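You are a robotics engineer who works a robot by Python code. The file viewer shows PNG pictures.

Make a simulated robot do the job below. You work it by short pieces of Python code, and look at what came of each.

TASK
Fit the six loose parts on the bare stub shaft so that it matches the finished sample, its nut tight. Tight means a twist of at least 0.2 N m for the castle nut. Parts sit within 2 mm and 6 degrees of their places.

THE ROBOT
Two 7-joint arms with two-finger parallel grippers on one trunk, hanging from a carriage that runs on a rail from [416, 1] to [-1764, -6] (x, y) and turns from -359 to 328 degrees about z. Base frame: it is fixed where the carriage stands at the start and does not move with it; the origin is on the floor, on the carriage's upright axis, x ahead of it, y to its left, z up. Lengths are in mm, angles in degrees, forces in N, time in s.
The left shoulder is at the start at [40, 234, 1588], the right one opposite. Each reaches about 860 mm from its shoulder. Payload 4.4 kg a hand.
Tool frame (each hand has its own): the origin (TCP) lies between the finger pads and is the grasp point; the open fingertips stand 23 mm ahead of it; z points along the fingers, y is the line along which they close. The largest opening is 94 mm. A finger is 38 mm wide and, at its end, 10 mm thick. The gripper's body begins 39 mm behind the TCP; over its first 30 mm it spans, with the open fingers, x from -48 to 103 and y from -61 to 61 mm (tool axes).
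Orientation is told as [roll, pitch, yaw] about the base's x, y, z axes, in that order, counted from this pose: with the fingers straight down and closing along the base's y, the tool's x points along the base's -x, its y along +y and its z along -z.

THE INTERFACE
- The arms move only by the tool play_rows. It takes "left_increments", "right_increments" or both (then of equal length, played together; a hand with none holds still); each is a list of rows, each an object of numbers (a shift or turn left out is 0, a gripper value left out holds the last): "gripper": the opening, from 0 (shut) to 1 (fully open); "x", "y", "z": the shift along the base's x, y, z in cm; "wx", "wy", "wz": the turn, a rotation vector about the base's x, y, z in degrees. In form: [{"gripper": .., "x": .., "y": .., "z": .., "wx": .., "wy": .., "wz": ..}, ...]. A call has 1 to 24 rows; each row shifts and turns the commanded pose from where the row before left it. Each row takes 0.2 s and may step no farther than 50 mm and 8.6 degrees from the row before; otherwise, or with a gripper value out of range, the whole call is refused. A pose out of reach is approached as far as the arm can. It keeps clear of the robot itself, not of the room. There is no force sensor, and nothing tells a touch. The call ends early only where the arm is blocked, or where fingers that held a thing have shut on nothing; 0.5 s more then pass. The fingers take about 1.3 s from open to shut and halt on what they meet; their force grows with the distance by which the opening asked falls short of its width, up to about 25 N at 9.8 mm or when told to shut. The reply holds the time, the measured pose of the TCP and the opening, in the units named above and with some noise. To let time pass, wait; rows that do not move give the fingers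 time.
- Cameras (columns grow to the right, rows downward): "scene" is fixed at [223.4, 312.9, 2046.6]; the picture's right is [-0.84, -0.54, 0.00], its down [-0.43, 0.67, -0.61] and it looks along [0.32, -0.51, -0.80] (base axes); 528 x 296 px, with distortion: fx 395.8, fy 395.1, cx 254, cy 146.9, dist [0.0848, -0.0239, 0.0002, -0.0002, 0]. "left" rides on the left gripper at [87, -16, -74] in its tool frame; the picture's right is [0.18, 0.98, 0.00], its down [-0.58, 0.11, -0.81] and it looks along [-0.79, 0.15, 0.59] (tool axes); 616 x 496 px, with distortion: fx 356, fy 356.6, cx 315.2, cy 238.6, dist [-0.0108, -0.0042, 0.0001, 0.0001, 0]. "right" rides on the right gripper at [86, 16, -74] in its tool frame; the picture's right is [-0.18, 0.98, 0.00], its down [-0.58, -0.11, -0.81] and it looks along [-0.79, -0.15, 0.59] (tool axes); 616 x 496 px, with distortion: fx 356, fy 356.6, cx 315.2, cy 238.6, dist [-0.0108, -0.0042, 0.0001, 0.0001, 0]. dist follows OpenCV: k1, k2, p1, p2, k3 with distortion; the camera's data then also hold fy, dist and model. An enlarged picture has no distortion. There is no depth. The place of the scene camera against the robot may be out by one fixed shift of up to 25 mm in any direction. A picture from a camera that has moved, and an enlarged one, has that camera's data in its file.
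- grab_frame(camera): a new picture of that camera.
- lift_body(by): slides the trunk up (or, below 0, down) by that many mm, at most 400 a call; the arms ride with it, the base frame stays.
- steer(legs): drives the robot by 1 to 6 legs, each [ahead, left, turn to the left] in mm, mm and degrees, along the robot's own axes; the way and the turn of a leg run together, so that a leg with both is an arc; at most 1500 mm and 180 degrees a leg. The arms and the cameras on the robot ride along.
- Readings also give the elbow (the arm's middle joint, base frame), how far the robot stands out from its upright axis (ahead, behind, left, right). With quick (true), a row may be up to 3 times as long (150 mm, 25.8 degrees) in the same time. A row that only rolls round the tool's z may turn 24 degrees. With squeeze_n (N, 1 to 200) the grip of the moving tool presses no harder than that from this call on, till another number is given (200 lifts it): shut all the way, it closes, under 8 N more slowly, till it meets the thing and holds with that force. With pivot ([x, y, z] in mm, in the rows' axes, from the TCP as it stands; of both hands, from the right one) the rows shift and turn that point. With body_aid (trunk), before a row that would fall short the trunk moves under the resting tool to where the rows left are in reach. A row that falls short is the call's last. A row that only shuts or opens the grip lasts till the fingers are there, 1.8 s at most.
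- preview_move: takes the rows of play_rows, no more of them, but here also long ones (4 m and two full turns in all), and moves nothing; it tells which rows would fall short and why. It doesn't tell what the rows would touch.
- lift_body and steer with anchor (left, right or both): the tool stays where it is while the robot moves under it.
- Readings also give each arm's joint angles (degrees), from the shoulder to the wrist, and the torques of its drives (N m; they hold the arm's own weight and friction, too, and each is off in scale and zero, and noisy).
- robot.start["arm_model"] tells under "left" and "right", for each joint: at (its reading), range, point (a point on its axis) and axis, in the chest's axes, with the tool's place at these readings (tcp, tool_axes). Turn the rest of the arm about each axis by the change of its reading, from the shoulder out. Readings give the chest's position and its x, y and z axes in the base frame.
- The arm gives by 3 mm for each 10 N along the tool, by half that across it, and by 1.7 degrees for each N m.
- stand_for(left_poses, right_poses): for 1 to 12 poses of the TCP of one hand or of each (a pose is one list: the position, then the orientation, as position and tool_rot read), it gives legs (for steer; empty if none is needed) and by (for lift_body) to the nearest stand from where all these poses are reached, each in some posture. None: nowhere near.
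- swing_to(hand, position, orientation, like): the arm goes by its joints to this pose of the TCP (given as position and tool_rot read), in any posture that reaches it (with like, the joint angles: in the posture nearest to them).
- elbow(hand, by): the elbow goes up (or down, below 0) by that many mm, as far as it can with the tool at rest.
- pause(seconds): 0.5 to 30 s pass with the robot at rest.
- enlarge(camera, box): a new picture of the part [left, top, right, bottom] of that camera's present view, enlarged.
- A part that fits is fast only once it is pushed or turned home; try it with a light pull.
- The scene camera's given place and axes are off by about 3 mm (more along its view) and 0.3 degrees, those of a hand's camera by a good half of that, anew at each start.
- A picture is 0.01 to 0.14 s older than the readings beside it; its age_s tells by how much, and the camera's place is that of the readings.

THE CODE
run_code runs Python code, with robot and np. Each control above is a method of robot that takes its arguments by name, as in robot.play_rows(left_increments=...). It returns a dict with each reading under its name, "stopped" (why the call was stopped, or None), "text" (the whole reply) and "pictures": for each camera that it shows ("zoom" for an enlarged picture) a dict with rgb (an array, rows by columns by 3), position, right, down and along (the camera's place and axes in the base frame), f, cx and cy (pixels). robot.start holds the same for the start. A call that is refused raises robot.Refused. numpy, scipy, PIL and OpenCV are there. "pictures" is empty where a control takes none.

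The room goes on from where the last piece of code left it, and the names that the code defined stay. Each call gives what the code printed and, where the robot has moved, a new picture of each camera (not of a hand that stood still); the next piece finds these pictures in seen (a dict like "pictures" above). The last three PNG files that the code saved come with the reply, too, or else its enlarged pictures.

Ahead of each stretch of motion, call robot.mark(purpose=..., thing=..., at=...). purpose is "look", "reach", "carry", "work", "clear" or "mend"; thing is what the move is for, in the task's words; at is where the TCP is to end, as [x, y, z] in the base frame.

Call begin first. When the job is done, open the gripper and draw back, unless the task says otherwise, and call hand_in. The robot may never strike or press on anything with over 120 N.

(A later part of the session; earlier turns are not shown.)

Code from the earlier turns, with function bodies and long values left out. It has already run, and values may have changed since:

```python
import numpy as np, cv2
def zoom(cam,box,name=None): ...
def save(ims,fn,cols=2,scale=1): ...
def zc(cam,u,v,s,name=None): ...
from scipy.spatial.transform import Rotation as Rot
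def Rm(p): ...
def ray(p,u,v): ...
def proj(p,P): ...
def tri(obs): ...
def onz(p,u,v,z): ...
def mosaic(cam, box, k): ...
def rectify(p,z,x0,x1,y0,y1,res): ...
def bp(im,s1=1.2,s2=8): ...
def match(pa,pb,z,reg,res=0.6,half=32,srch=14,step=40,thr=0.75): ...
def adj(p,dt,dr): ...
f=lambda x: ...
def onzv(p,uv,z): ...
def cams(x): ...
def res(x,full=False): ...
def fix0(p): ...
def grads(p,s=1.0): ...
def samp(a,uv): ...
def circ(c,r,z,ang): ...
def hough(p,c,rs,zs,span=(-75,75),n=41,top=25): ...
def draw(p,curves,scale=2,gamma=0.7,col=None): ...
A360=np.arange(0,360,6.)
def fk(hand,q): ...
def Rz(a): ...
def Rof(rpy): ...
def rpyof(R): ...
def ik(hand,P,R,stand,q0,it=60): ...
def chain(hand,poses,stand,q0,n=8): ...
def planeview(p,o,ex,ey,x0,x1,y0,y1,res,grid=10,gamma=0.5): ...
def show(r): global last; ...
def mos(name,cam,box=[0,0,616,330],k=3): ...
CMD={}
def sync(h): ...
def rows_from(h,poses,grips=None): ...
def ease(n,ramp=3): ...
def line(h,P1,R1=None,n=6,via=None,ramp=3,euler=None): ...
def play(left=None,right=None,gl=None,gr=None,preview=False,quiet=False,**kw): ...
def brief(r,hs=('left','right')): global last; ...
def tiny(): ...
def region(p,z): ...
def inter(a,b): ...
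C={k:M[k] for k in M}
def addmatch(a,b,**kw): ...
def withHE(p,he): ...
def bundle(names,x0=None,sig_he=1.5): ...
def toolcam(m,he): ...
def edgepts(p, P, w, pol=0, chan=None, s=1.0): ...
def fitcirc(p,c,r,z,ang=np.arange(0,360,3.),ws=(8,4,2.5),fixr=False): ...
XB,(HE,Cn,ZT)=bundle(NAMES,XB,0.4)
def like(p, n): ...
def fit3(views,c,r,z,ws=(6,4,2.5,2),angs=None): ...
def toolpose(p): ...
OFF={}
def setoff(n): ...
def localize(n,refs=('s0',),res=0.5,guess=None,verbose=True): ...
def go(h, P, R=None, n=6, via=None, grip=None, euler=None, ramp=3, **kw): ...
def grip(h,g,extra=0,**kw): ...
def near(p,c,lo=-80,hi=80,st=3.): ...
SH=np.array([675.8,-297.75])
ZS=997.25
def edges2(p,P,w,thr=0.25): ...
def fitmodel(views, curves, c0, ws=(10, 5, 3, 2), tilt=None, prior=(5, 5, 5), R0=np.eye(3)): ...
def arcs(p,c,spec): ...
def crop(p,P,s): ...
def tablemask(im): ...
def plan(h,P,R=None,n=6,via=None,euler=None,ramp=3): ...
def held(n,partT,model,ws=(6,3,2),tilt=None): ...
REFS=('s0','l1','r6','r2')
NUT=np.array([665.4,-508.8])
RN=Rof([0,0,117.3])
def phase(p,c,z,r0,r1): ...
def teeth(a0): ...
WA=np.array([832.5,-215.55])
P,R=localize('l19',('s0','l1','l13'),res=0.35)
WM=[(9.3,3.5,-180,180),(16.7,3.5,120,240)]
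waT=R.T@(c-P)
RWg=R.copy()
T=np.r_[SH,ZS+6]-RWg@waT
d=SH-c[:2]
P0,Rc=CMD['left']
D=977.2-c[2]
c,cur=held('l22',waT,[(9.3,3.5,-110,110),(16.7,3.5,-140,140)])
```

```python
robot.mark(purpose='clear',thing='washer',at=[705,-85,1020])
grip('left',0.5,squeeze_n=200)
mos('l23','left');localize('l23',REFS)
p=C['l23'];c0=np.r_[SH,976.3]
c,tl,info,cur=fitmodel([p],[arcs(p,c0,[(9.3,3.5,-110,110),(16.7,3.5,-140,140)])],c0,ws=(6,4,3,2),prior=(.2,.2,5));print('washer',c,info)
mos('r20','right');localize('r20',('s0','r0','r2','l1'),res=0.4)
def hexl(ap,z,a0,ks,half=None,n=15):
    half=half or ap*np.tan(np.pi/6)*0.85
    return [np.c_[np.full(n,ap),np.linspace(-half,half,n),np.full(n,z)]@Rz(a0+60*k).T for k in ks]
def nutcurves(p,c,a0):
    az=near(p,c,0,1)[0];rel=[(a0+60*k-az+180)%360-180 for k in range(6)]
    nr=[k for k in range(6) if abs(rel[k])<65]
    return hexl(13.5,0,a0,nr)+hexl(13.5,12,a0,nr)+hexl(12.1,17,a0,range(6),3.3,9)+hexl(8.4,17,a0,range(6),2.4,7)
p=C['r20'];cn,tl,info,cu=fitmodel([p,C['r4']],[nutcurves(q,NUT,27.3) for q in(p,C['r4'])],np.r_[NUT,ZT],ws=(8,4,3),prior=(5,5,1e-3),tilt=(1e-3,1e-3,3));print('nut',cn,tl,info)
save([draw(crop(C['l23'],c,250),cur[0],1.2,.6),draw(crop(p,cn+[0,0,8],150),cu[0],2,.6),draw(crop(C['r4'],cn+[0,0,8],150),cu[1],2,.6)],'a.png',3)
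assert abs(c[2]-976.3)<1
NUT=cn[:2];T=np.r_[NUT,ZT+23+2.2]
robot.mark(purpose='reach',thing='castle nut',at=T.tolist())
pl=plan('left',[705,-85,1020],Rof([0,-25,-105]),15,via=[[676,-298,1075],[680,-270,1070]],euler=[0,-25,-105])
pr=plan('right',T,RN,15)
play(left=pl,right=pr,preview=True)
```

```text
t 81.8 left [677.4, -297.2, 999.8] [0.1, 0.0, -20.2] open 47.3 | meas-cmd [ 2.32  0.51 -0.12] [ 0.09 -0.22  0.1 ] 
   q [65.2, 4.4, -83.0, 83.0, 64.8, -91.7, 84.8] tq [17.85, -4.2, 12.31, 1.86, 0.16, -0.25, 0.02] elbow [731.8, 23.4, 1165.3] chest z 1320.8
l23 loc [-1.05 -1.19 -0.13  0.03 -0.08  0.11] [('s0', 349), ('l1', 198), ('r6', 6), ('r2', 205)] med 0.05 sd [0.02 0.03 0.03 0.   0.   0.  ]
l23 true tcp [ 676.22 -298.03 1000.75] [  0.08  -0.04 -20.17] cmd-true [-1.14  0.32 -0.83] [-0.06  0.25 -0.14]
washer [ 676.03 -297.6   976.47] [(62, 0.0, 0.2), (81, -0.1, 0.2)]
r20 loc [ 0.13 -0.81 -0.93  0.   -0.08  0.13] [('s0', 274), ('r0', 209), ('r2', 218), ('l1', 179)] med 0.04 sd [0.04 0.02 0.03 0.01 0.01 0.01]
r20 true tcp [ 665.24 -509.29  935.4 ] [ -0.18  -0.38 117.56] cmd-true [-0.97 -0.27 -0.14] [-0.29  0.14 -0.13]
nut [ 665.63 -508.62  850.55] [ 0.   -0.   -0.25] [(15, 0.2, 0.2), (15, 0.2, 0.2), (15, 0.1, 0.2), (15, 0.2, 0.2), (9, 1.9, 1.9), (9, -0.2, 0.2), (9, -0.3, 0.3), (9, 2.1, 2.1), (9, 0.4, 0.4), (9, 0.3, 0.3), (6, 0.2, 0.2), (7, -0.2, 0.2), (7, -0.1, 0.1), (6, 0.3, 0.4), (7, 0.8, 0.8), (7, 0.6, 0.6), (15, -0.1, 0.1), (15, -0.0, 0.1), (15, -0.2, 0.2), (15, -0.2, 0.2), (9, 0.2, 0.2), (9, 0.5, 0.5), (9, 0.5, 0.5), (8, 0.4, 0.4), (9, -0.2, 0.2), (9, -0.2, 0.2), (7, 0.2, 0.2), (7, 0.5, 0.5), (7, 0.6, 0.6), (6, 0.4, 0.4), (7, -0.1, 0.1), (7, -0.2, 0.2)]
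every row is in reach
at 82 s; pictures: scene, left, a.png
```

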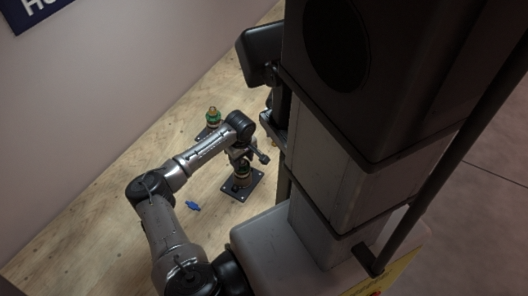

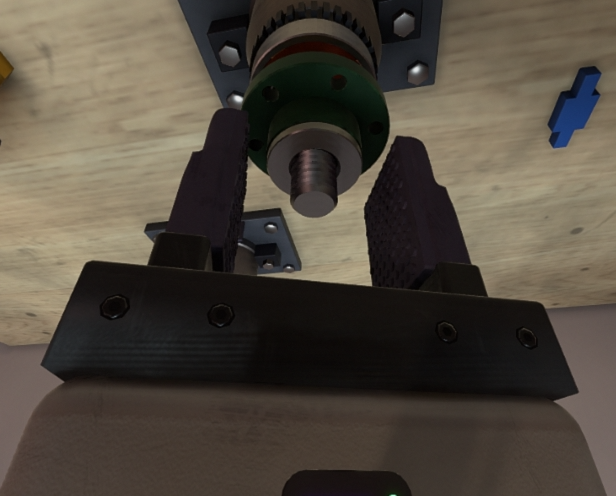

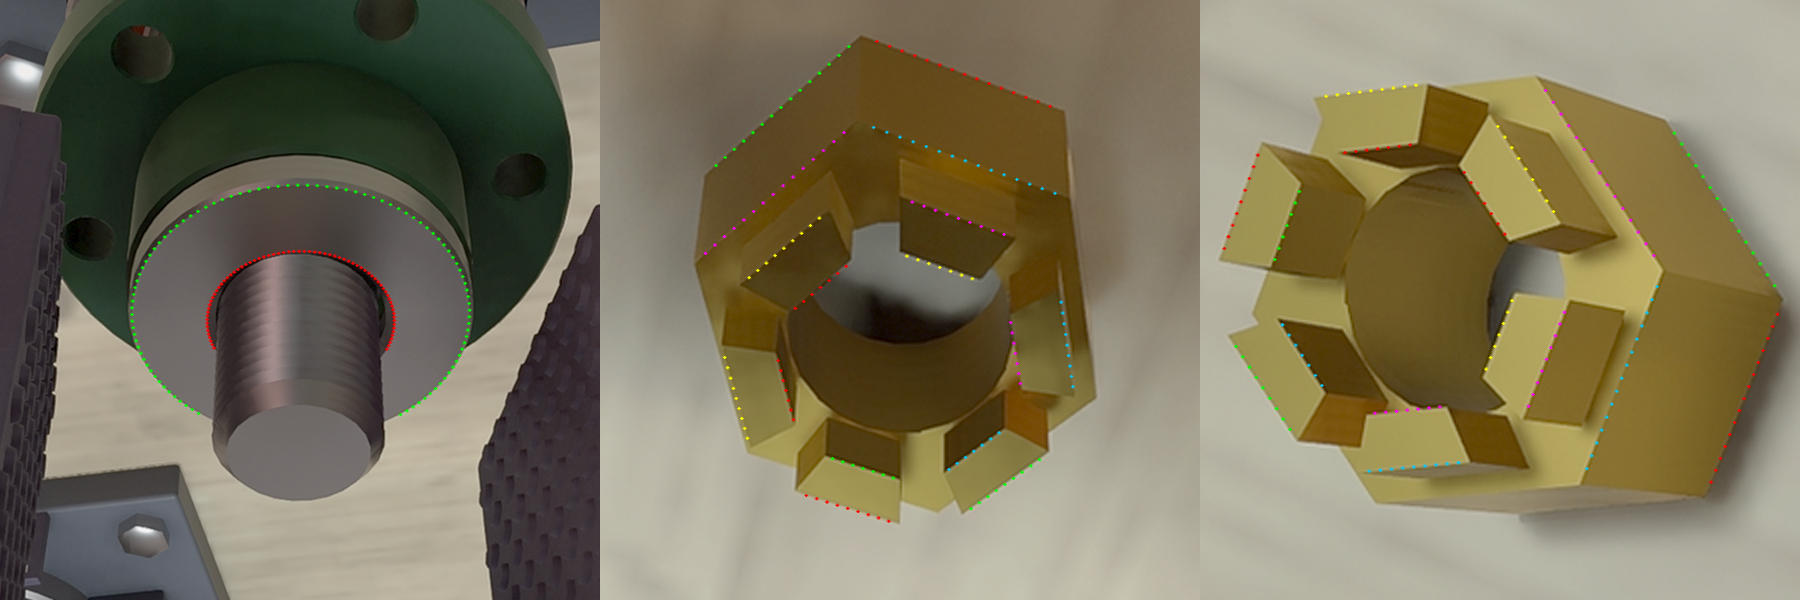

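```python
RN=Rof([0,0,117.05]);pr=plan('right',T,RN,15)
play(left=pl,right=pr,gl={6:1.0})
mos('r21','right');P,R=localize('r21',('s0','r2','l1','r20'),res=0.35);t=R.T@(np.r_[NUT,ZT]-P);print('nut in tool',t)
assert 24<t[2]<27 and abs(t[1])<1.5 and abs(t[0])<0.7
grip('right',0)
mos('r22','right');P,R=localize('r22',('s0','r2','l1','r20'),res=0.35)
p=C['r22'];cn,tl,info,cu=fitmodel([p],[nutcurves(p,NUT,27.05)],np.r_[NUT,ZT],ws=(8,4,3),prior=(5,5,1e-3),tilt=(1e-3,1e-3,3));nutT=R.T@(cn-P);print('nut',cn,tl,nutT)
save([draw(crop(p,cn+[0,0,8],200),cu[0],1.6,.6)],'a.png',1)
```

```text
t 85.3 left [704.7, -85.5, 1019.5] [-0.2, -25.6, -104.8] open 94.2 | meas-cmd [ 0.84 -0.82  0.33] [-0.48  0.08  0.25] 
   q [66.6, 49.0, -90.2, 123.6, 67.8, -58.3, -0.9] tq [13.71, 2.68, 12.2, 1.48, 0.14, 0.12, 0.02] elbow [773.5, 302.7, 1213.0] chest z 1320.5
t 85.3 right [665.0, -506.4, 874.2] [-0.4, 0.2, 117.2] open 43.8 | meas-cmd [ 0.35  2.49 -1.41] [ 0.29 -0.59  0.28] 
   q [63.2, 36.2, -92.3, 71.5, 74.1, -66.0, -106.2] tq [22.77, 2.61, 8.22, 1.84, 0.02, -0.18, -0.06] elbow [370.0, -531.3, 1171.7] chest z 1320.5
r21 loc [ 0.35 -0.53  0.65  0.02 -0.04  0.11] [('s0', 93), ('r2', 87), ('l1', 51), ('r20', 86)] med 0.04 sd [0.07 0.04 0.05 0.02 0.02 0.02]
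r21 true tcp [ 665.77 -506.63  874.93] [ -0.26   0.12 117.09] cmd-true [-1.11 -2.26  0.68] [-0.3   0.43 -0.17]
nut in tool [ 1.66  1.14 24.38]
Traceback (most recent call last):
  File "code54", line 5, in <module>
    assert 24<t[2]<27 and abs(t[1])<1.5 and abs(t[0])<0.7
           ^^^^^^^^^^^^^^^^^^^^^^^^^^^^^^^^^^^^^^^^^^^^^^
AssertionError
at 85 s; pictures: scene, right, left, 741_zoom.png, 742_zoom.png, 743_zoom.png
```

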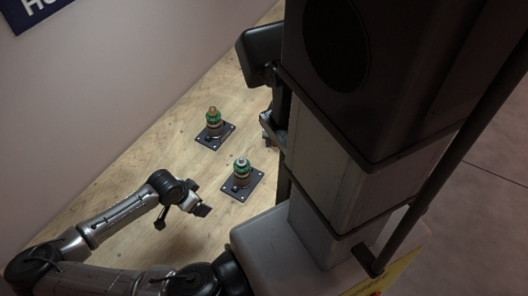

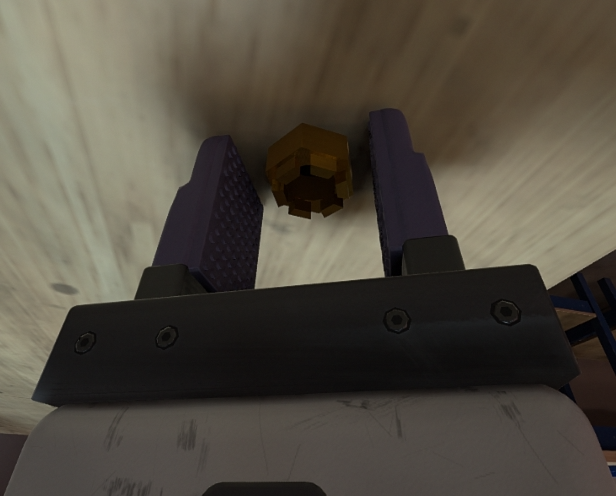

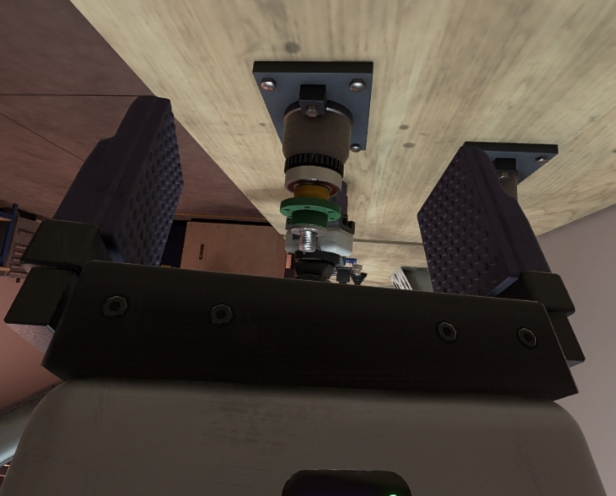

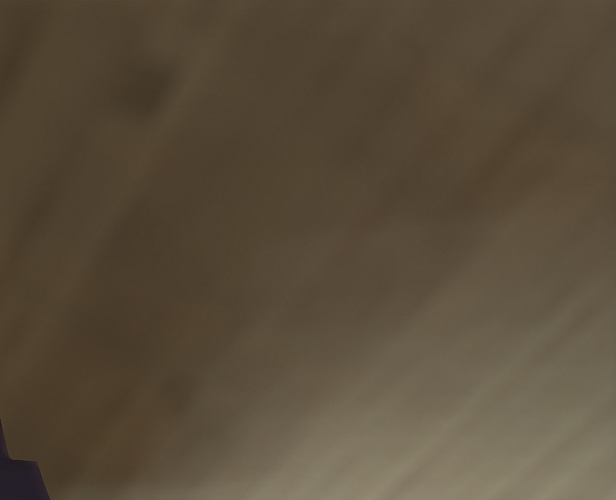

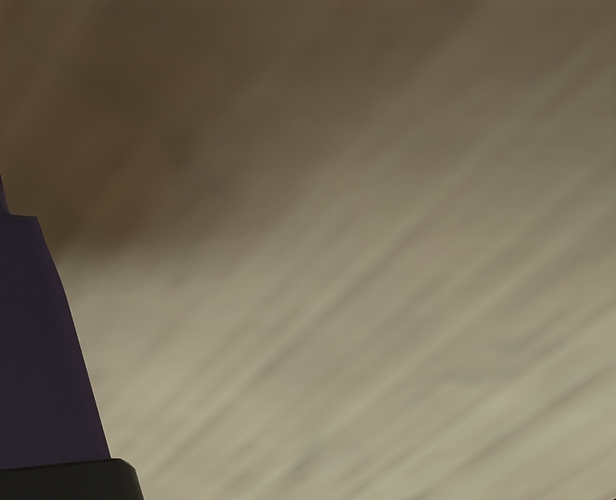

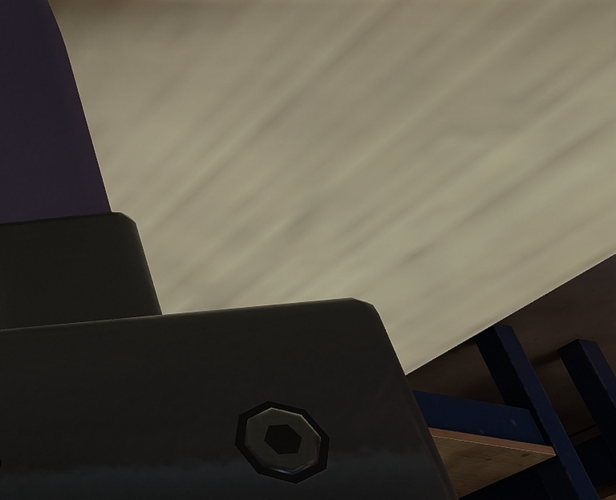

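```python
P0,Rc=CMD['right']
play(right=[(P0+[-0.1,-1.6,0.7],Rc)]*2)
mos('r21b','right');P,R=localize('r21b',('s0','r2','l1','r20'),res=0.35);t=R.T@(np.r_[NUT,ZT]-P);print('nut in tool',t);tiny()
assert 24<t[2]<27 and abs(t[1])<1.2 and abs(t[0])<0.8
grip('right',0,squeeze_n=200)
mos('r22','right');P,R=localize('r22',('s0','r2','l1','r20'),res=0.35)
p=C['r22'];cn,tl,info,cu=fitmodel([p],[nutcurves(p,NUT,27.05)],np.r_[NUT,ZT],ws=(8,4,3),prior=(5,5,1e-3),tilt=(1e-3,1e-3,3));nutT=R.T@(cn-P);print('nut',cn,tl,nutT)
save([draw(crop(p,cn+[0,0,8],200),cu[0],1.6,.6)],'a.png',1)
```

```text
t 86.0 right [664.9, -509.1, 875.7] [-0.4, 0.2, 117.2] open 43.8 | meas-cmd [ 0.35  1.39 -0.61] [ 0.29 -0.59  0.28] 
   q [63.3, 36.3, -92.2, 71.3, 74.3, -66.1, -106.6] tq [22.31, 3.73, 8.37, 1.85, -0.1, -0.17, -0.03] elbow [370.0, -531.3, 1171.7] chest z 1320.5
r21b loc [-0.16 -0.98 -0.74 -0.03  0.02  0.01] [('s0', 103), ('r2', 95), ('l1', 52), ('r20', 94)] med 0.04 sd [0.07 0.03 0.05 0.02 0.01 0.01]
r21b true tcp [ 666.09 -509.29  876.05] [ -0.24   0.11 117.11] cmd-true [-1.54 -1.19  0.26] [-0.3   0.41 -0.19]
nut in tool [-0.86  0.21 25.49]
Traceback (most recent call last):
  File "code55", line 5, in <module>
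    assert 24<t[2]<27 and abs(t[1])<1.2 and abs(t[0])<0.8
           ^^^^^^^^^^^^^^^^^^^^^^^^^^^^^^^^^^^^^^^^^^^^^^
AssertionError
at 86 s; pictures: scene, t.png
```

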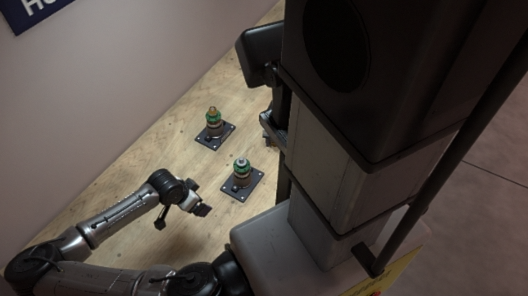

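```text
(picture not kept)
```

```python
grip('right',0,squeeze_n=200)
mos('r22','right');P,R=localize('r22',('s0','r2','l1','r20'),res=0.35)
p=C['r22'];cn,tl,info,cu=fitmodel([p],[nutcurves(p,NUT,27.05)],np.r_[NUT,ZT],ws=(8,4,3),prior=(5,5,1e-3),tilt=(1e-3,1e-3,3));nutT=R.T@(cn-P);print('nut',cn,tl,nutT)
mos('l24','left');localize('l24',('s0','r0','l1','r2'),res=0.7)
zl=like(zc('left',310,205,55),'l24')
cur=[circ(SH,r,z,near(zl,SH,-90,90,6)) for r,z in[(29,912.9),(27.5,925),(27.5,937),(29,955.1),(29,961.9),(17,977),(16.7,980),(6.55,ZS)]]
save([draw(crop(p,cn+[0,0,8],200),cu[0],1.8,.6),draw(zl,cur,1.5,.6)[::-1,::-1]],'a.png')
```

```text
t 87.2 right [664.8, -509.1, 875.6] [0.1, 0.1, 117.1] open 26.5 | meas-cmd [ 0.25  1.39 -0.71] [ 0.15 -0.1   0.18] 
   q [63.4, 36.2, -92.4, 71.2, 74.2, -66.4, -106.5] tq [22.74, 3.03, 7.72, 1.39, 0.06, -0.11, -0.08] elbow [371.2, -530.0, 1177.7] chest z 1320.5
r22 loc [-0.56 -0.57 -0.95  0.04 -0.07  0.08] [('s0', 113), ('r2', 101), ('l1', 68), ('r20', 90)] med 0.04 sd [0.07 0.03 0.05 0.02 0.02 0.01]
r22 true tcp [ 666.06 -509.18  876.05] [  0.16   0.16 117.1 ] cmd-true [-1.51 -1.31  0.26] [-0.07  0.07 -0.18]
nut [ 665.82 -508.54  850.55] [ 0.   -0.    0.11] [-0.75 -0.15 25.5 ]
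l24 loc [ 0.3  -0.02 -0.2  -0.03 -0.06  0.03] [('s0', 260), ('r0', 219), ('l1', 122), ('r2', 133)] med 0.06 sd [0.03 0.03 0.02 0.   0.   0.  ]
l24 true tcp [ 705.06  -85.14 1019.81] [  -0.21  -25.43 -104.76] cmd-true [-1.19  0.45 -0.64] [ 0.31 -0.04 -0.29]
at 87 s; pictures: scene, right, a.png
```

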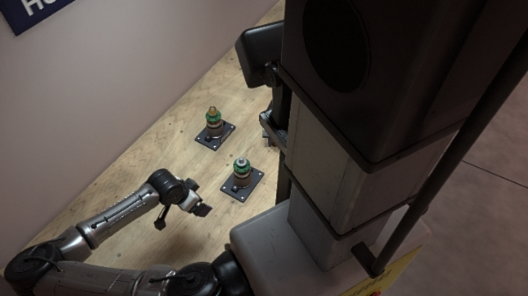

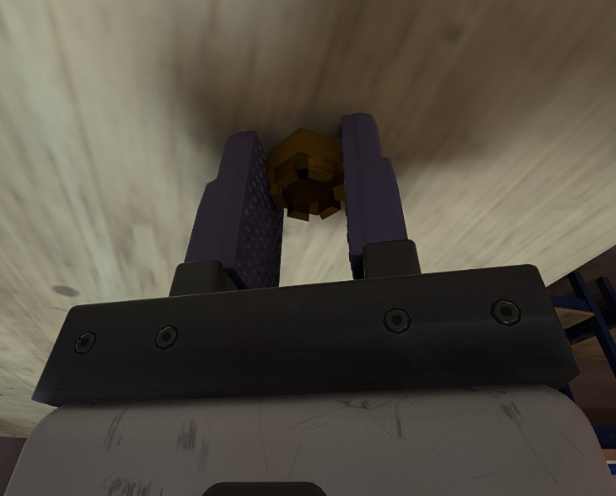

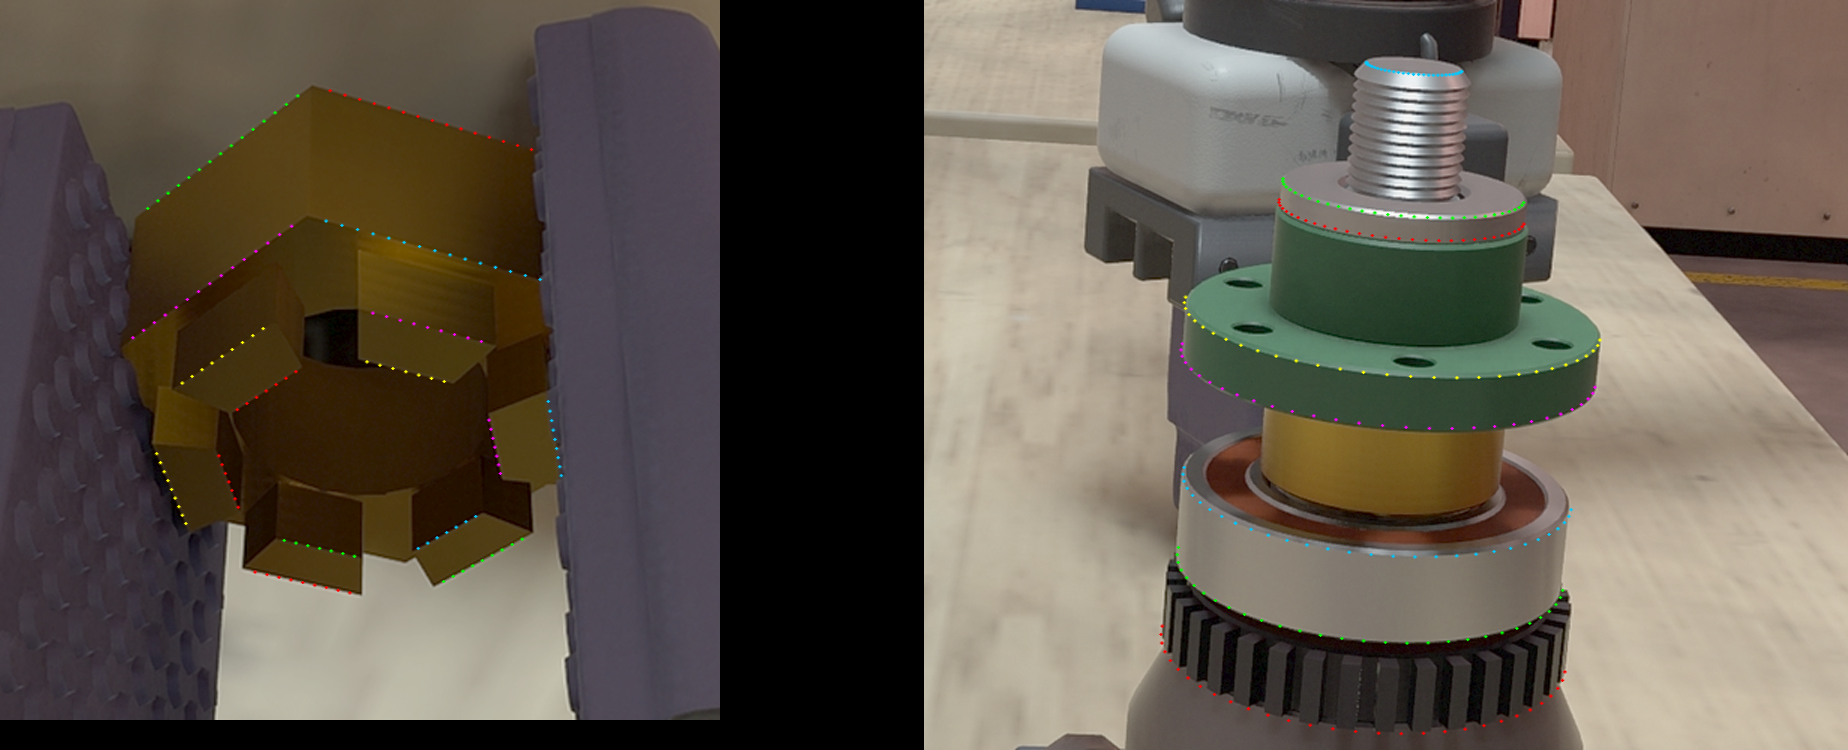

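```python
RNg=R.copy();YAW0=117.1;NA0=27.15
def Rn(yaw): return Rz(yaw-YAW0)@RNg
OFF['right'][0]=np.array([-1.2,-0.9,0.1])
T=np.r_[SH,ZS+4]-Rn(205)@nutT
robot.mark(purpose='carry',thing='castle nut',at=(T-[0,0,6]).tolist())
e0=rpyof(CMD['right'][1])
go('right',T,Rn(205),15,via=[[666,-509,1020],[670,-420,1050]],euler=[e0[0],e0[1],205])
def nutfit(n,c0,a0,withleft=True,prior=(3,3,3),tilt=(2,2,3),ws=(8,4,3,2)):
    global zl
    vs=[C[n]];cs=[nutcurves(C[n],c0,a0)]
    zl=like(zc('left',309,228,41),'l24')
    c,tl,info,cu=fitmodel(vs,cs,c0,ws=ws,prior=prior,tilt=tilt)
    print('nut',c,'minus guess',c-c0,'minus axis',c[:2]-SH,'turn',tl,'res',np.median([i[2] for i in info]))
    Rt=Rot.from_rotvec(np.radians(tl)).as_matrix()
    cl=[c+Q@Rt.T for Q in nutcurves(zl,c,a0)[:-12]]+[circ(SH,16.7,980,near(zl,SH,-90,90,6)),circ(SH,29,961.9,near(zl,SH,-90,90,6))]
    save([draw(crop(C[n],c+[0,0,6],200),cu[0]+[circ(SH,6.55,ZS,A360)],1.8,.6),draw(zl,cl,1.45,.6)[::-1,::-1]],'a.png')
    return c,tl
mos('r23','right');P,R=localize('r23',('s0','r0','r2','r6'))
c,tl=nutfit('r23',P+R@nutT,NA0+205-YAW0,prior=(3,3,1e-3))
```

```text
t 90.6 right [675.3, -297.3, 1026.2] [0.0, 0.1, -154.9] open 26.5 | meas-cmd [ 0.06  1.14 -0.65] [0.19 0.05 0.28] 
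   q [78.2, 27.8, -96.3, 102.4, 77.1, -80.8, -157.2] tq [22.27, 1.13, 10.49, 1.42, 0.06, -0.1, -0.06] elbow [438.5, -515.4, 1247.9] chest z 1321.0
r23 loc [ 0.69 -1.09 -0.7   0.04  0.05 -0.06] [('s0', 165), ('r0', 218), ('r2', 121), ('r6', 82)] med 0.05 sd [0.08 0.06 0.05 0.01 0.02 0.01]
r23 true tcp [ 676.69 -297.34 1026.64] [   0.      0.03 -155.01] cmd-true [-1.45 -1.1   0.21] [-0.15 -0.11 -0.17]
nut [ 675.99 -297.47 1001.14] minus guess [0.02 0.05 0.  ] minus axis [0.19 0.28] turn [ 0.2   0.12 -0.1 ] res 0.25
at 91 s; pictures: scene, right, a.png
```

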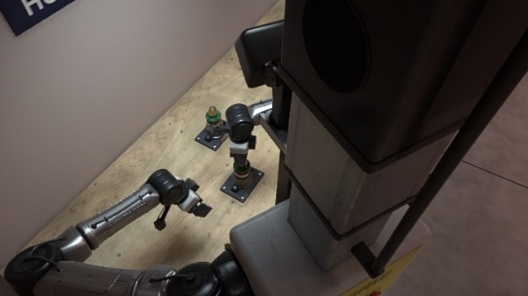

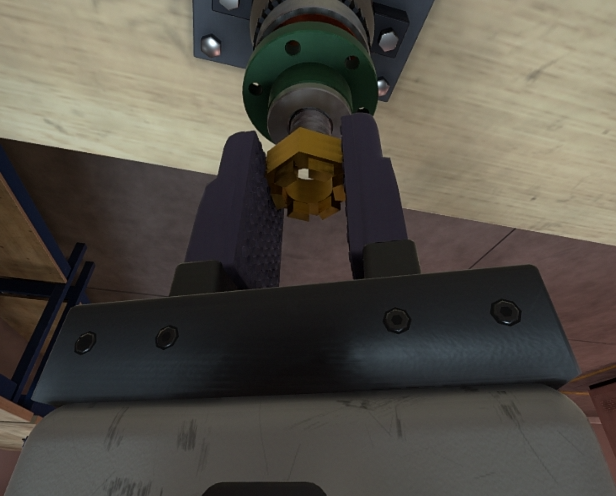

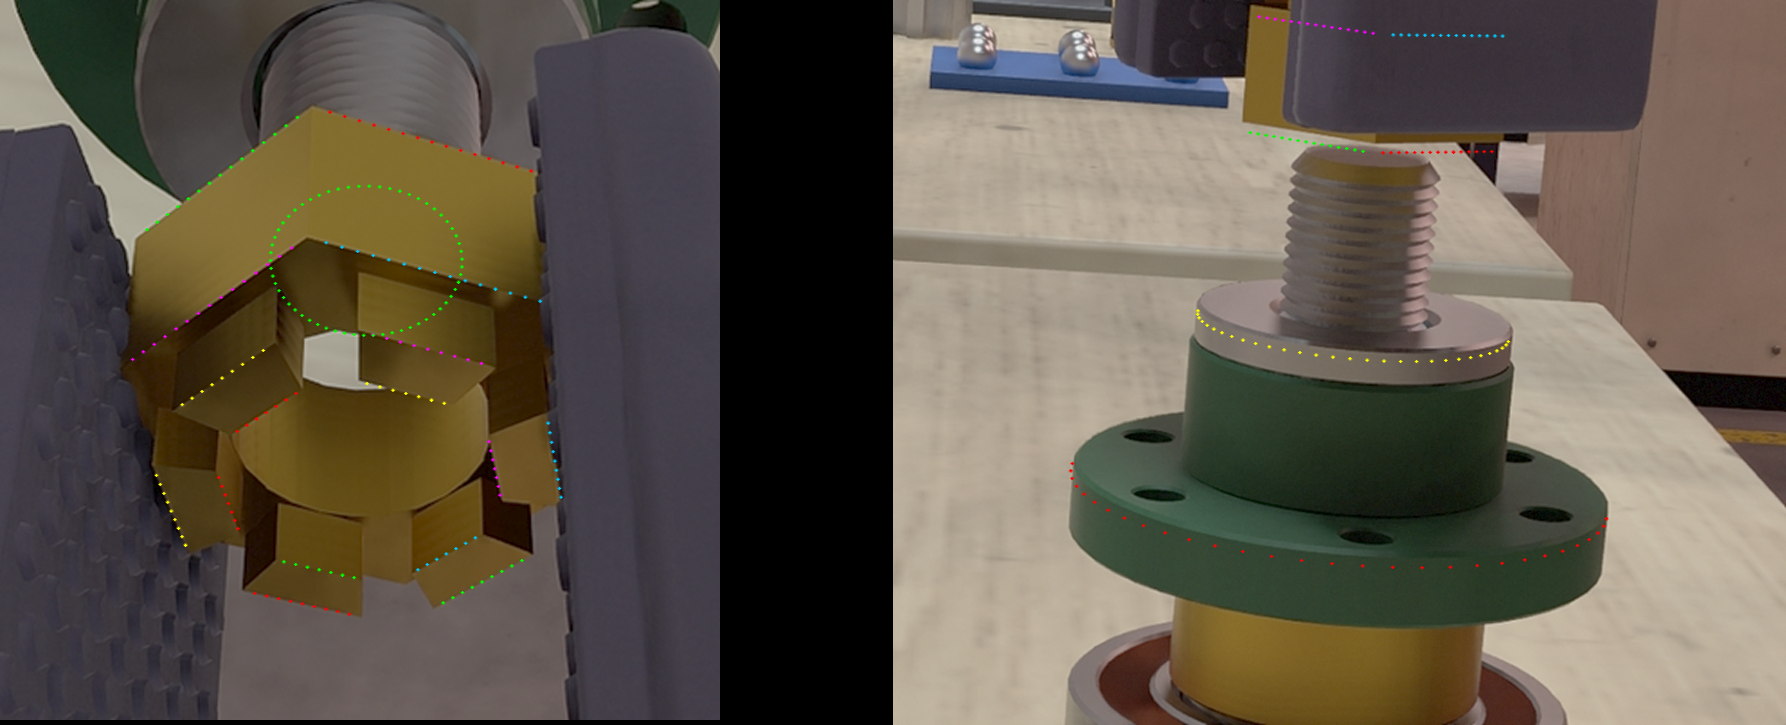

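```python
P0,Rc=CMD['right']
play(right=[(P0+[-0.1,-0.05,dz],Rc) for dz in(-2,-4,-5.5,-7,-8,-8)])
mos('r24','right');P,R=localize('r24',('s0','r0','r2','r6'))
c,tl=nutfit('r24',P+R@nutT,NA0+205-YAW0,prior=(3,3,1e-3))
```

```text
t 91.9 right [675.6, -296.9, 1016.4] [0.0, 0.2, -155.0] open 26.5 | meas-cmd [ 0.46  1.59 -2.45] [ 0.23 -0.04  0.18] 
   q [77.5, 27.7, -96.6, 101.9, 76.4, -80.2, -157.2] tq [21.75, 0.37, 9.51, 1.41, 0.03, -0.12, 0.01] elbow [436.2, -513.7, 1242.0] chest z 1321.0
r24 loc [-0.18 -0.41 -0.15  0.02  0.1   0.05] [('s0', 166), ('r0', 222), ('r2', 124), ('r6', 82)] med 0.05 sd [0.07 0.06 0.05 0.01 0.02 0.01]
r24 true tcp [ 676.53 -297.02 1018.88] [   0.01    0.05 -155.03] cmd-true [-1.39 -1.47 -0.02] [-0.15 -0.1  -0.14]
nut [ 675.84 -297.14  993.37] minus guess [0.03 0.06 0.  ] minus axis [0.04 0.61] turn [ 0.25  0.09 -0.19] res 0.2
at 92 s; pictures: scene, right, a.png
```

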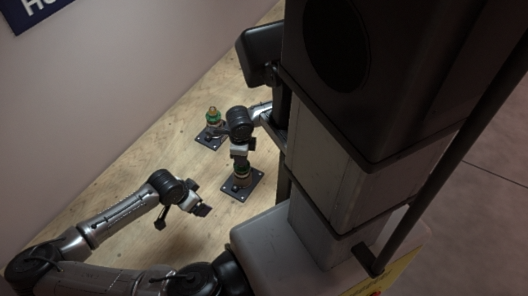

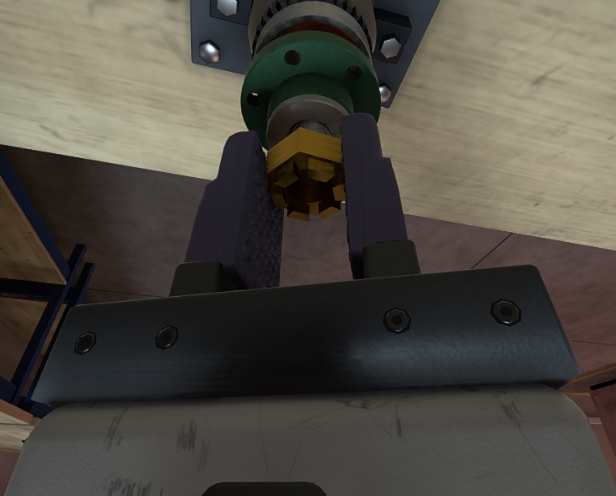

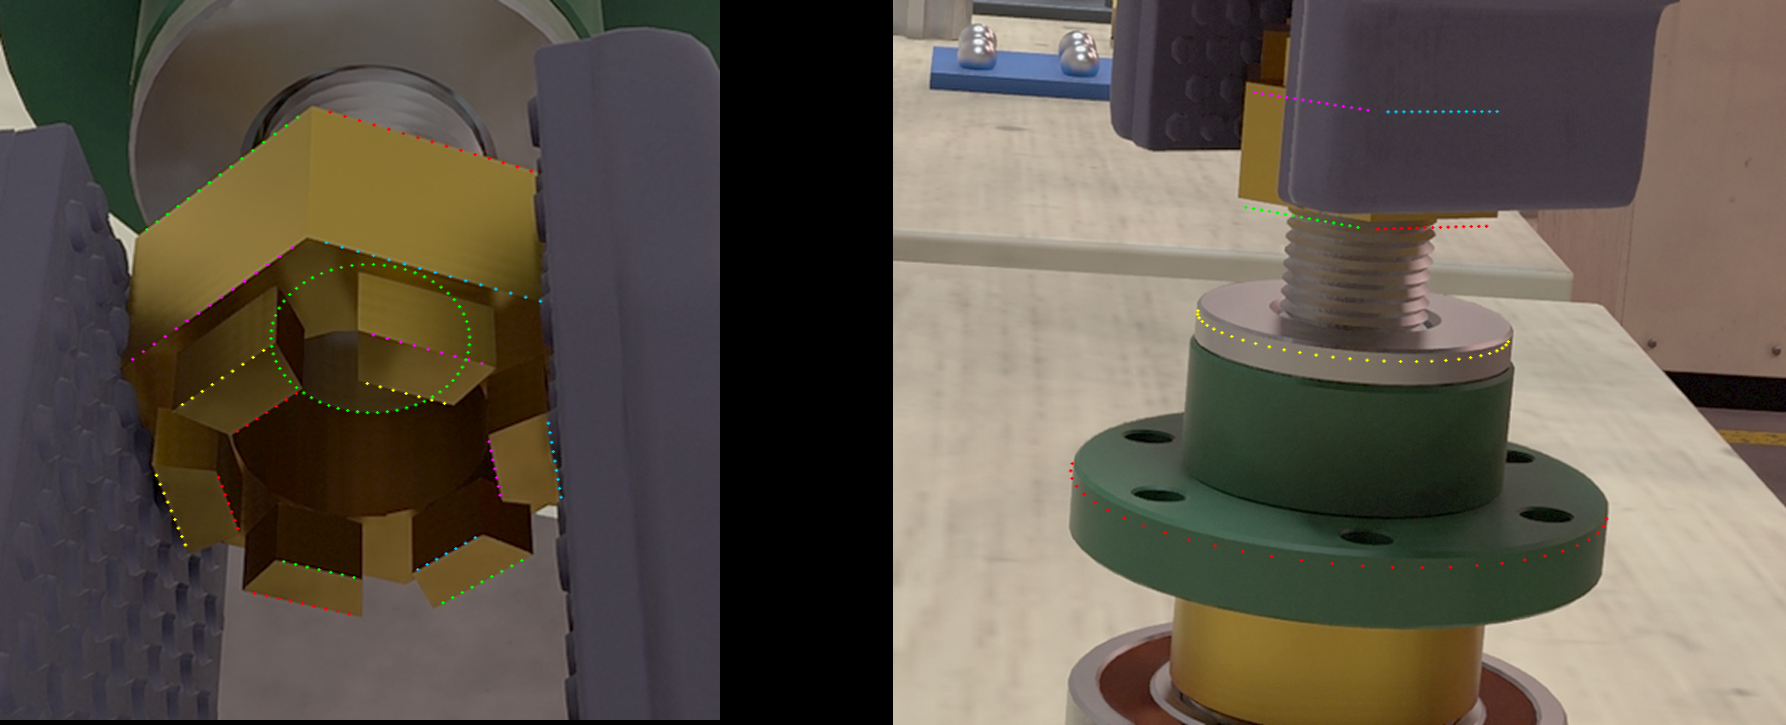

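```python
RR=('s0','r0','r2','r6')
for k in range(3):
    P0,Rc=CMD['right'];d=np.clip(SH-c[:2],-.6,.6)*0.6
    play(right=[(P0+[d[0],d[1],dz],Rc) for dz in(-1.5,-3,-4,-4)])
    n='r25_%d'%k;mos(n,'right');P,R=localize(n,RR,verbose=False)
    c,tl=nutfit(n,P+R@nutT,NA0+205-YAW0,prior=(3,3,1e-3))
    if OFF['right'][0][2]<-0.9 or np.linalg.norm(c-(P+R@nutT))>0.4: break
```

```text
t 92.8 right [675.3, -297.5, 1014.1] [0.0, 0.2, -155.0] open 26.5 | meas-cmd [ 0.18  1.35 -0.75] [ 0.23 -0.04  0.18] 
   q [77.1, 27.7, -96.8, 101.5, 76.1, -79.9, -157.5] tq [22.95, 0.34, 9.79, 1.89, 0.05, -0.1, -0.03] elbow [436.6, -512.1, 1240.4] chest z 1321.0
r25_0 true tcp [ 676.97 -297.88 1014.68] [   0.01    0.04 -155.05] cmd-true [-1.85 -0.97  0.17] [-0.15 -0.11 -0.13]
nut [ 676.27 -298.    989.18] minus guess [0.03 0.06 0.  ] minus axis [ 0.47 -0.25] turn [ 0.25  0.1  -0.24] res 0.2
t 93.7 right [676.2, -297.0, 1010.7] [0.0, 0.2, -155.0] open 26.5 | meas-cmd [ 1.37  1.7  -0.15] [ 0.23 -0.04  0.18] 
   q [76.8, 27.6, -96.9, 101.4, 75.7, -79.7, -157.4] tq [21.06, 0.48, 8.85, 1.18, -0.02, 0.0, -0.05] elbow [435.1, -511.2, 1237.2] chest z 1321.1
r25_1 true tcp [ 676.59 -297.55 1011.74] [   0.06    0.05 -155.03] cmd-true [-1.76 -1.15 -0.88] [-0.11 -0.07 -0.15]
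nut [ 676.02 -297.69  986.23] minus guess [0.13 0.05 0.  ] minus axis [0.22 0.06] turn [ 0.12 -0.07 -0.15] res 0.2
t 94.6 right [676.2, -297.0, 1010.7] [0.0, 0.2, -155.0] open 26.5 | meas-cmd [1.5  1.73 3.85] [ 0.23 -0.04  0.18] 
   q [76.8, 27.6, -96.9, 101.4, 75.7, -79.7, -157.4] tq [18.14, 1.46, 6.05, 0.45, -0.43, 0.28, -0.12] elbow [436.5, -516.3, 1238.5] chest z 1321.1
r25_2 true tcp [ 676.65 -297.63 1011.69] [   0.03    0.04 -155.03] cmd-true [-1.95 -1.1  -4.84] [-0.14 -0.1  -0.14]
nut [ 676.06 -297.76  986.19] minus guess [0.12 0.06 0.  ] minus axis [ 0.26 -0.01] turn [ 0.16 -0.05 -0.14] res 0.2
at 95 s; pictures: scene, right, a.png
```

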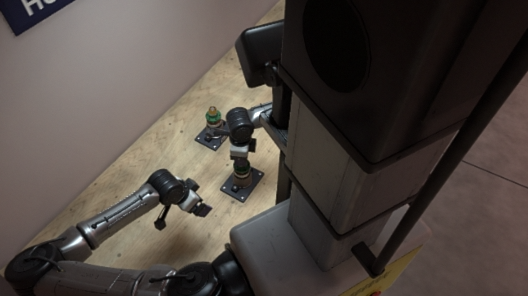

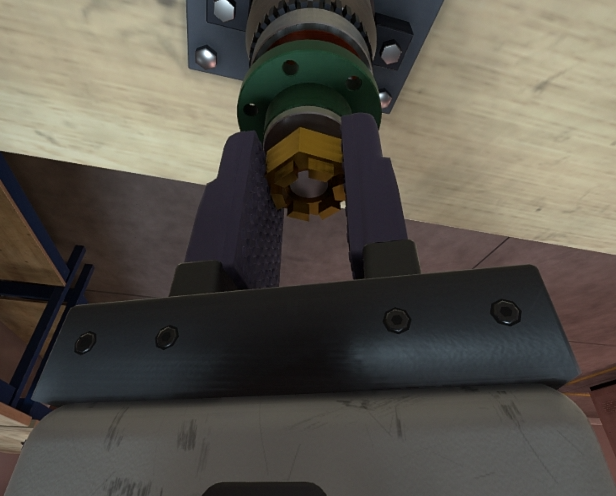

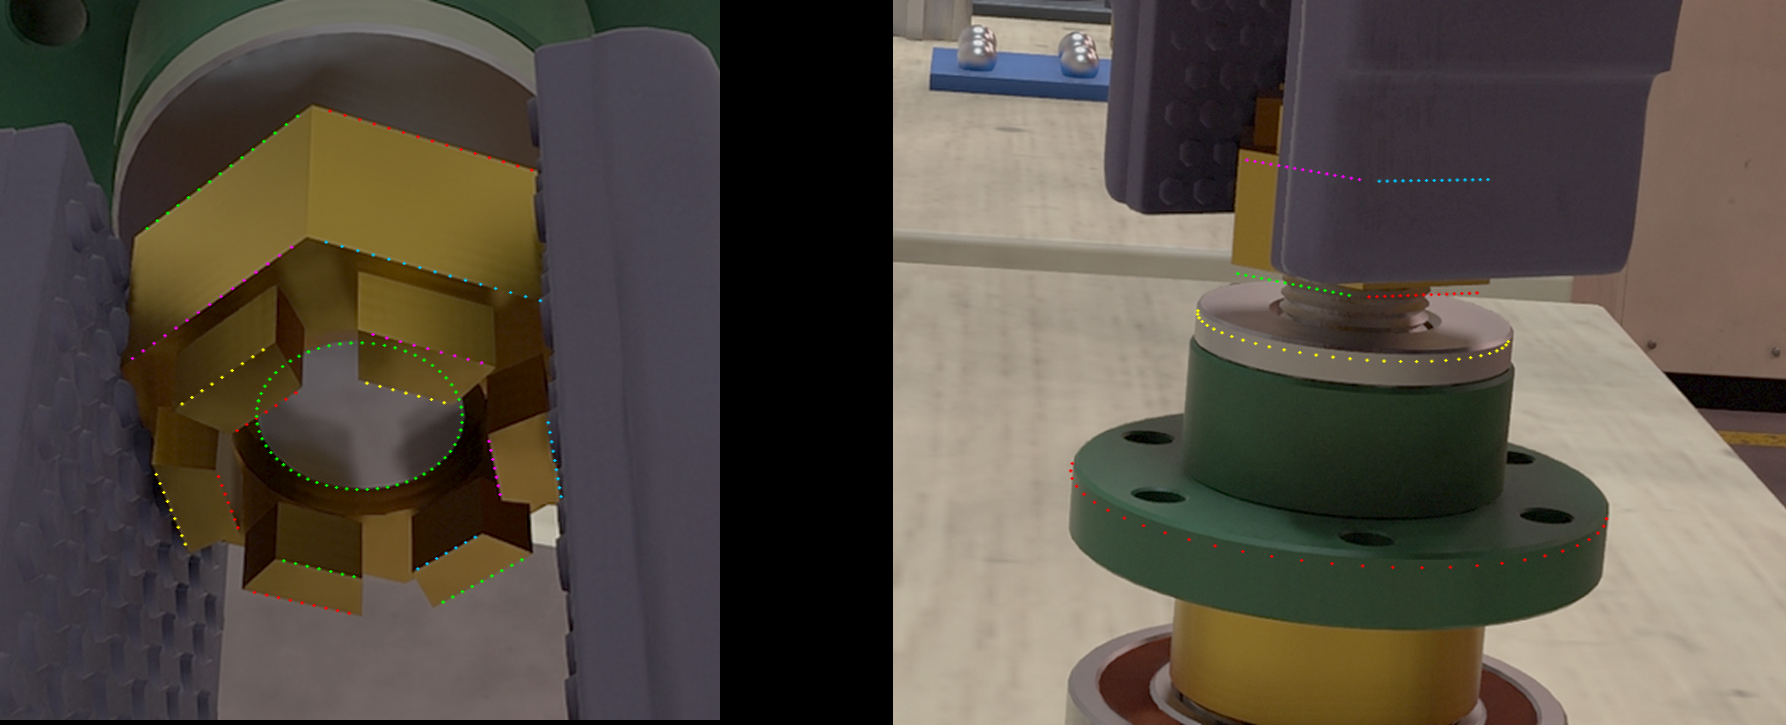

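```python
robot.mark(purpose='work',thing='castle nut',at=[float(SH[0]),float(SH[1]),1005.5])
def roll(steps,pivot=None,first=None,post=None):
    P0,Rc=CMD['right'];rows=[];pv=np.zeros(3) if pivot is None else np.array(pivot,float);Q=P0+pv;tot=0
    if first is not None:
        rows.append(dict(first));Q=Q+10*np.array([first.get(k,0) for k in 'xyz']);tot+=first.get('wz',0)
    for s in steps: rows.append({'wz':float(s)});tot+=s
    for row in post or []:
        rows.append(dict(row));Q=Q+10*np.array([row.get(k,0) for k in 'xyz']);tot+=row.get('wz',0)
    kw={} if pivot is None else {'pivot':[float(v) for v in pv]}
    r=robot.play_rows(right_increments=rows,**kw)
    CMD['right']=[Q-Rz(tot)@pv,Rz(tot)@Rc];brief(r,['right']);return r
pv=np.r_[(c-P)[:2],0];print(pv)
st=[-10,-16]+[-20]*12+[-16,-10,-4];print(sum(st)-4)
r=roll(st,pivot=pv,first={'x':0.03,'z':0.13,'wz':-4});YAW=-95
mos('r26','right');P,R=localize('r26',('s0','r0','r2','l1'))
c,tl=nutfit('r26',P+R@nutT,NA0+YAW-YAW0,prior=(3,3,1e-3))
```

```text
[-0.59 -0.13  0.  ]
-300
t 98.7 right [676.4, -297.1, 1010.0] [0.0, 0.1, -95.1] open 26.5 | meas-cmd [1.8  1.18 1.85] [0.05 0.19 0.08] 
   q [53.5, 24.3, -66.1, 101.3, 58.5, -101.8, 133.4] tq [17.54, -0.8, 6.84, 3.21, -0.01, 0.48, 0.06] elbow [407.0, -475.4, 1122.4] chest z 1320.6
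r26 loc [-1.56 -1.87  0.87  0.02  0.06  0.33] [('s0', 255), ('r0', 290), ('r2', 257), ('l1', 83)] med 0.05 sd [0.04 0.02 0.04 0.01 0.   0.  ]
r26 true tcp [ 676.   -297.07 1010.53] [  0.02   0.02 -94.85] cmd-true [-1.4  -1.21 -2.37] [ 0.03 -0.17 -0.32]
nut [ 675.82 -297.64  985.03] minus guess [0.02 0.15 0.  ] minus axis [0.02 0.11] turn [0.16 0.07 0.08] res 0.2
at 99 s; pictures: scene, right, a.png
```

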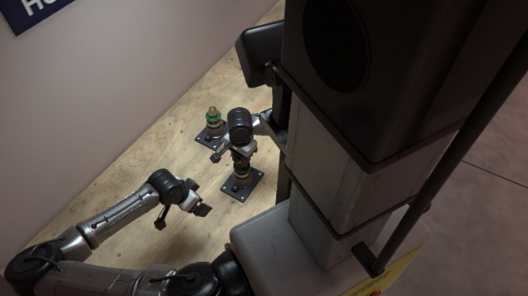

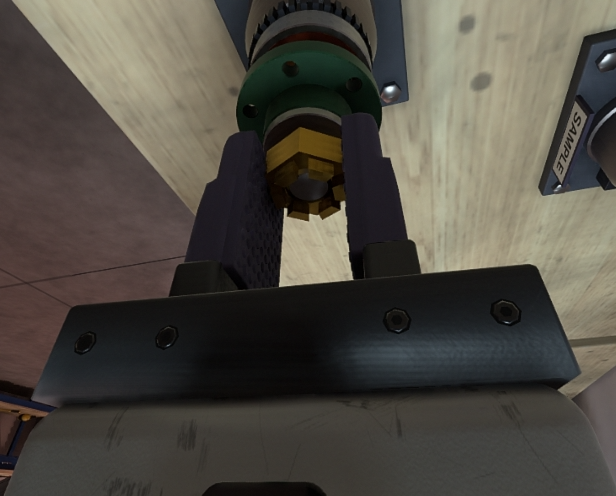

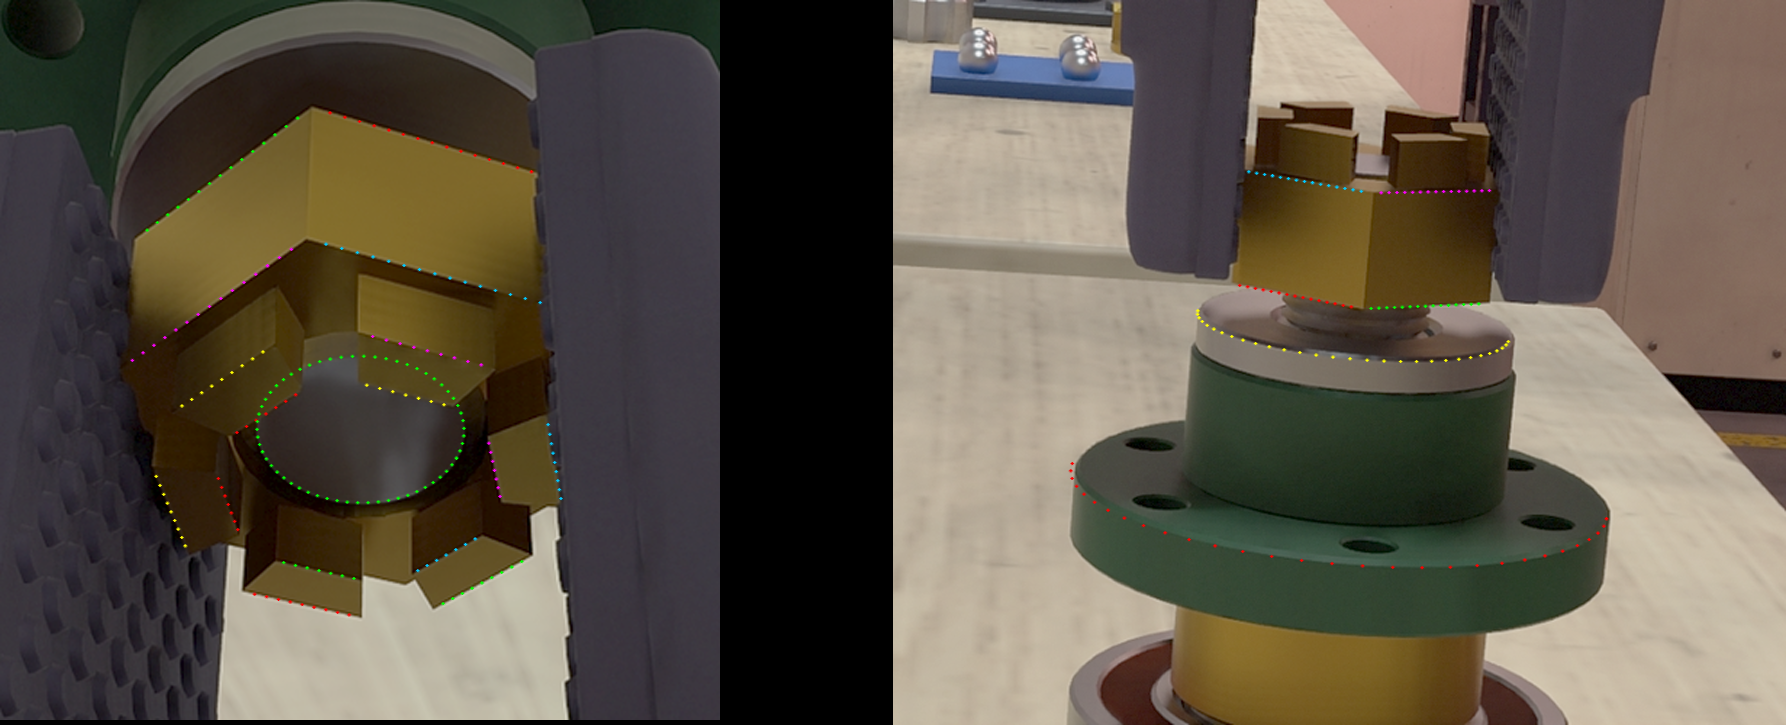

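```python
AX=SH+[-1.4,-1.0]
def windback(deg,znut):
    global YAW
    P0=CMD['right'][0];dz=znut+25.5+0.1-P0[2];d=AX-P0[:2]
    n=int(np.ceil((deg-44)/22));mid=(deg-44)/n
    r=roll([],first={'z':float(dz/10)},post=[{'gripper':0.43},{'x':float(d[0]/10),'y':float(d[1]/10),'wz':7.}]+[{'wz':float(s)} for s in [15]+[mid]*n+[15,7]])
    YAW+=deg
def look(n,c0,a0,refs,prior=(.3,.3,3)):
    mos(n,'right');P,R=localize(n,refs,verbose=False)
    c,tl=nutfit(n,c0,a0,prior=prior,tilt=(1,1,3));print('nut in tool',R.T@(c-P));return c,tl,R.T@(c-P)
windback(300,c[2])
c,tl,t=look('r27',np.r_[SH,985.0],NA0+YAW-YAW0,RR,prior=(.02,.02,3))
assert abs(tl[2])<3 and abs(t[1])<1.2 and abs(t[0])<1.2
r=roll([],first={'gripper':0.},post=[{'z':-0.14,'wz':-4.}]+[{'wz':float(s)} for s in st]);YAW-=300
c,tl,t=look('r28',np.r_[SH,983.75],NA0+YAW-YAW0,('s0','r0','r2','l1'),prior=(.02,.02,3))
```

```text
t 103.0 right [675.3, -297.1, 1009.3] [0.0, 0.2, -154.7] open 40.4 | meas-cmd [ 0.9   1.65 -1.33] [ 0.23 -0.04  0.48] 
   q [78.1, 27.4, -99.0, 101.4, 76.4, -77.9, -157.3] tq [22.13, -0.08, 9.28, 1.36, 0.03, 0.0, -0.02] elbow [437.7, -512.4, 1244.5] chest z 1321.9
r27 true tcp [ 676.12 -297.37 1010.08] [   0.09    0.18 -155.56] cmd-true [-1.72 -1.38  0.54] [-0.14  0.06  0.38]
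nut [ 675.81 -297.74  984.92] minus guess [ 0.01  0.01 -0.08] minus axis [0.01 0.01] turn [-0.15  0.01  0.01] res 0.2
nut in tool [-0.52  0.18 25.17]
t 107.7 right [675.3, -297.5, 1008.3] [0.0, 0.3, -95.1] open 26.2 | meas-cmd [ 0.9   1.25 -0.93] [0.25 0.17 0.08] 
   q [53.0, 24.4, -65.7, 101.2, 58.3, -101.8, 133.0] tq [20.58, 0.03, 8.33, 3.77, 0.21, -0.11, -0.08] elbow [405.9, -473.8, 1120.4] chest z 1320.4
r28 true tcp [ 675.93 -297.34 1008.69] [  0.06   0.27 -94.42] cmd-true [-1.53 -1.41  0.54] [-0.21 -0.12 -0.76]
nut [ 675.8  -297.74  983.74] minus guess [-0.    0.01 -0.01] minus axis [-0.    0.01] turn [0.08 0.   0.59] res 0.2
nut in tool [-0.53 -0.13 24.95]
at 108 s; pictures: scene, a.png
```

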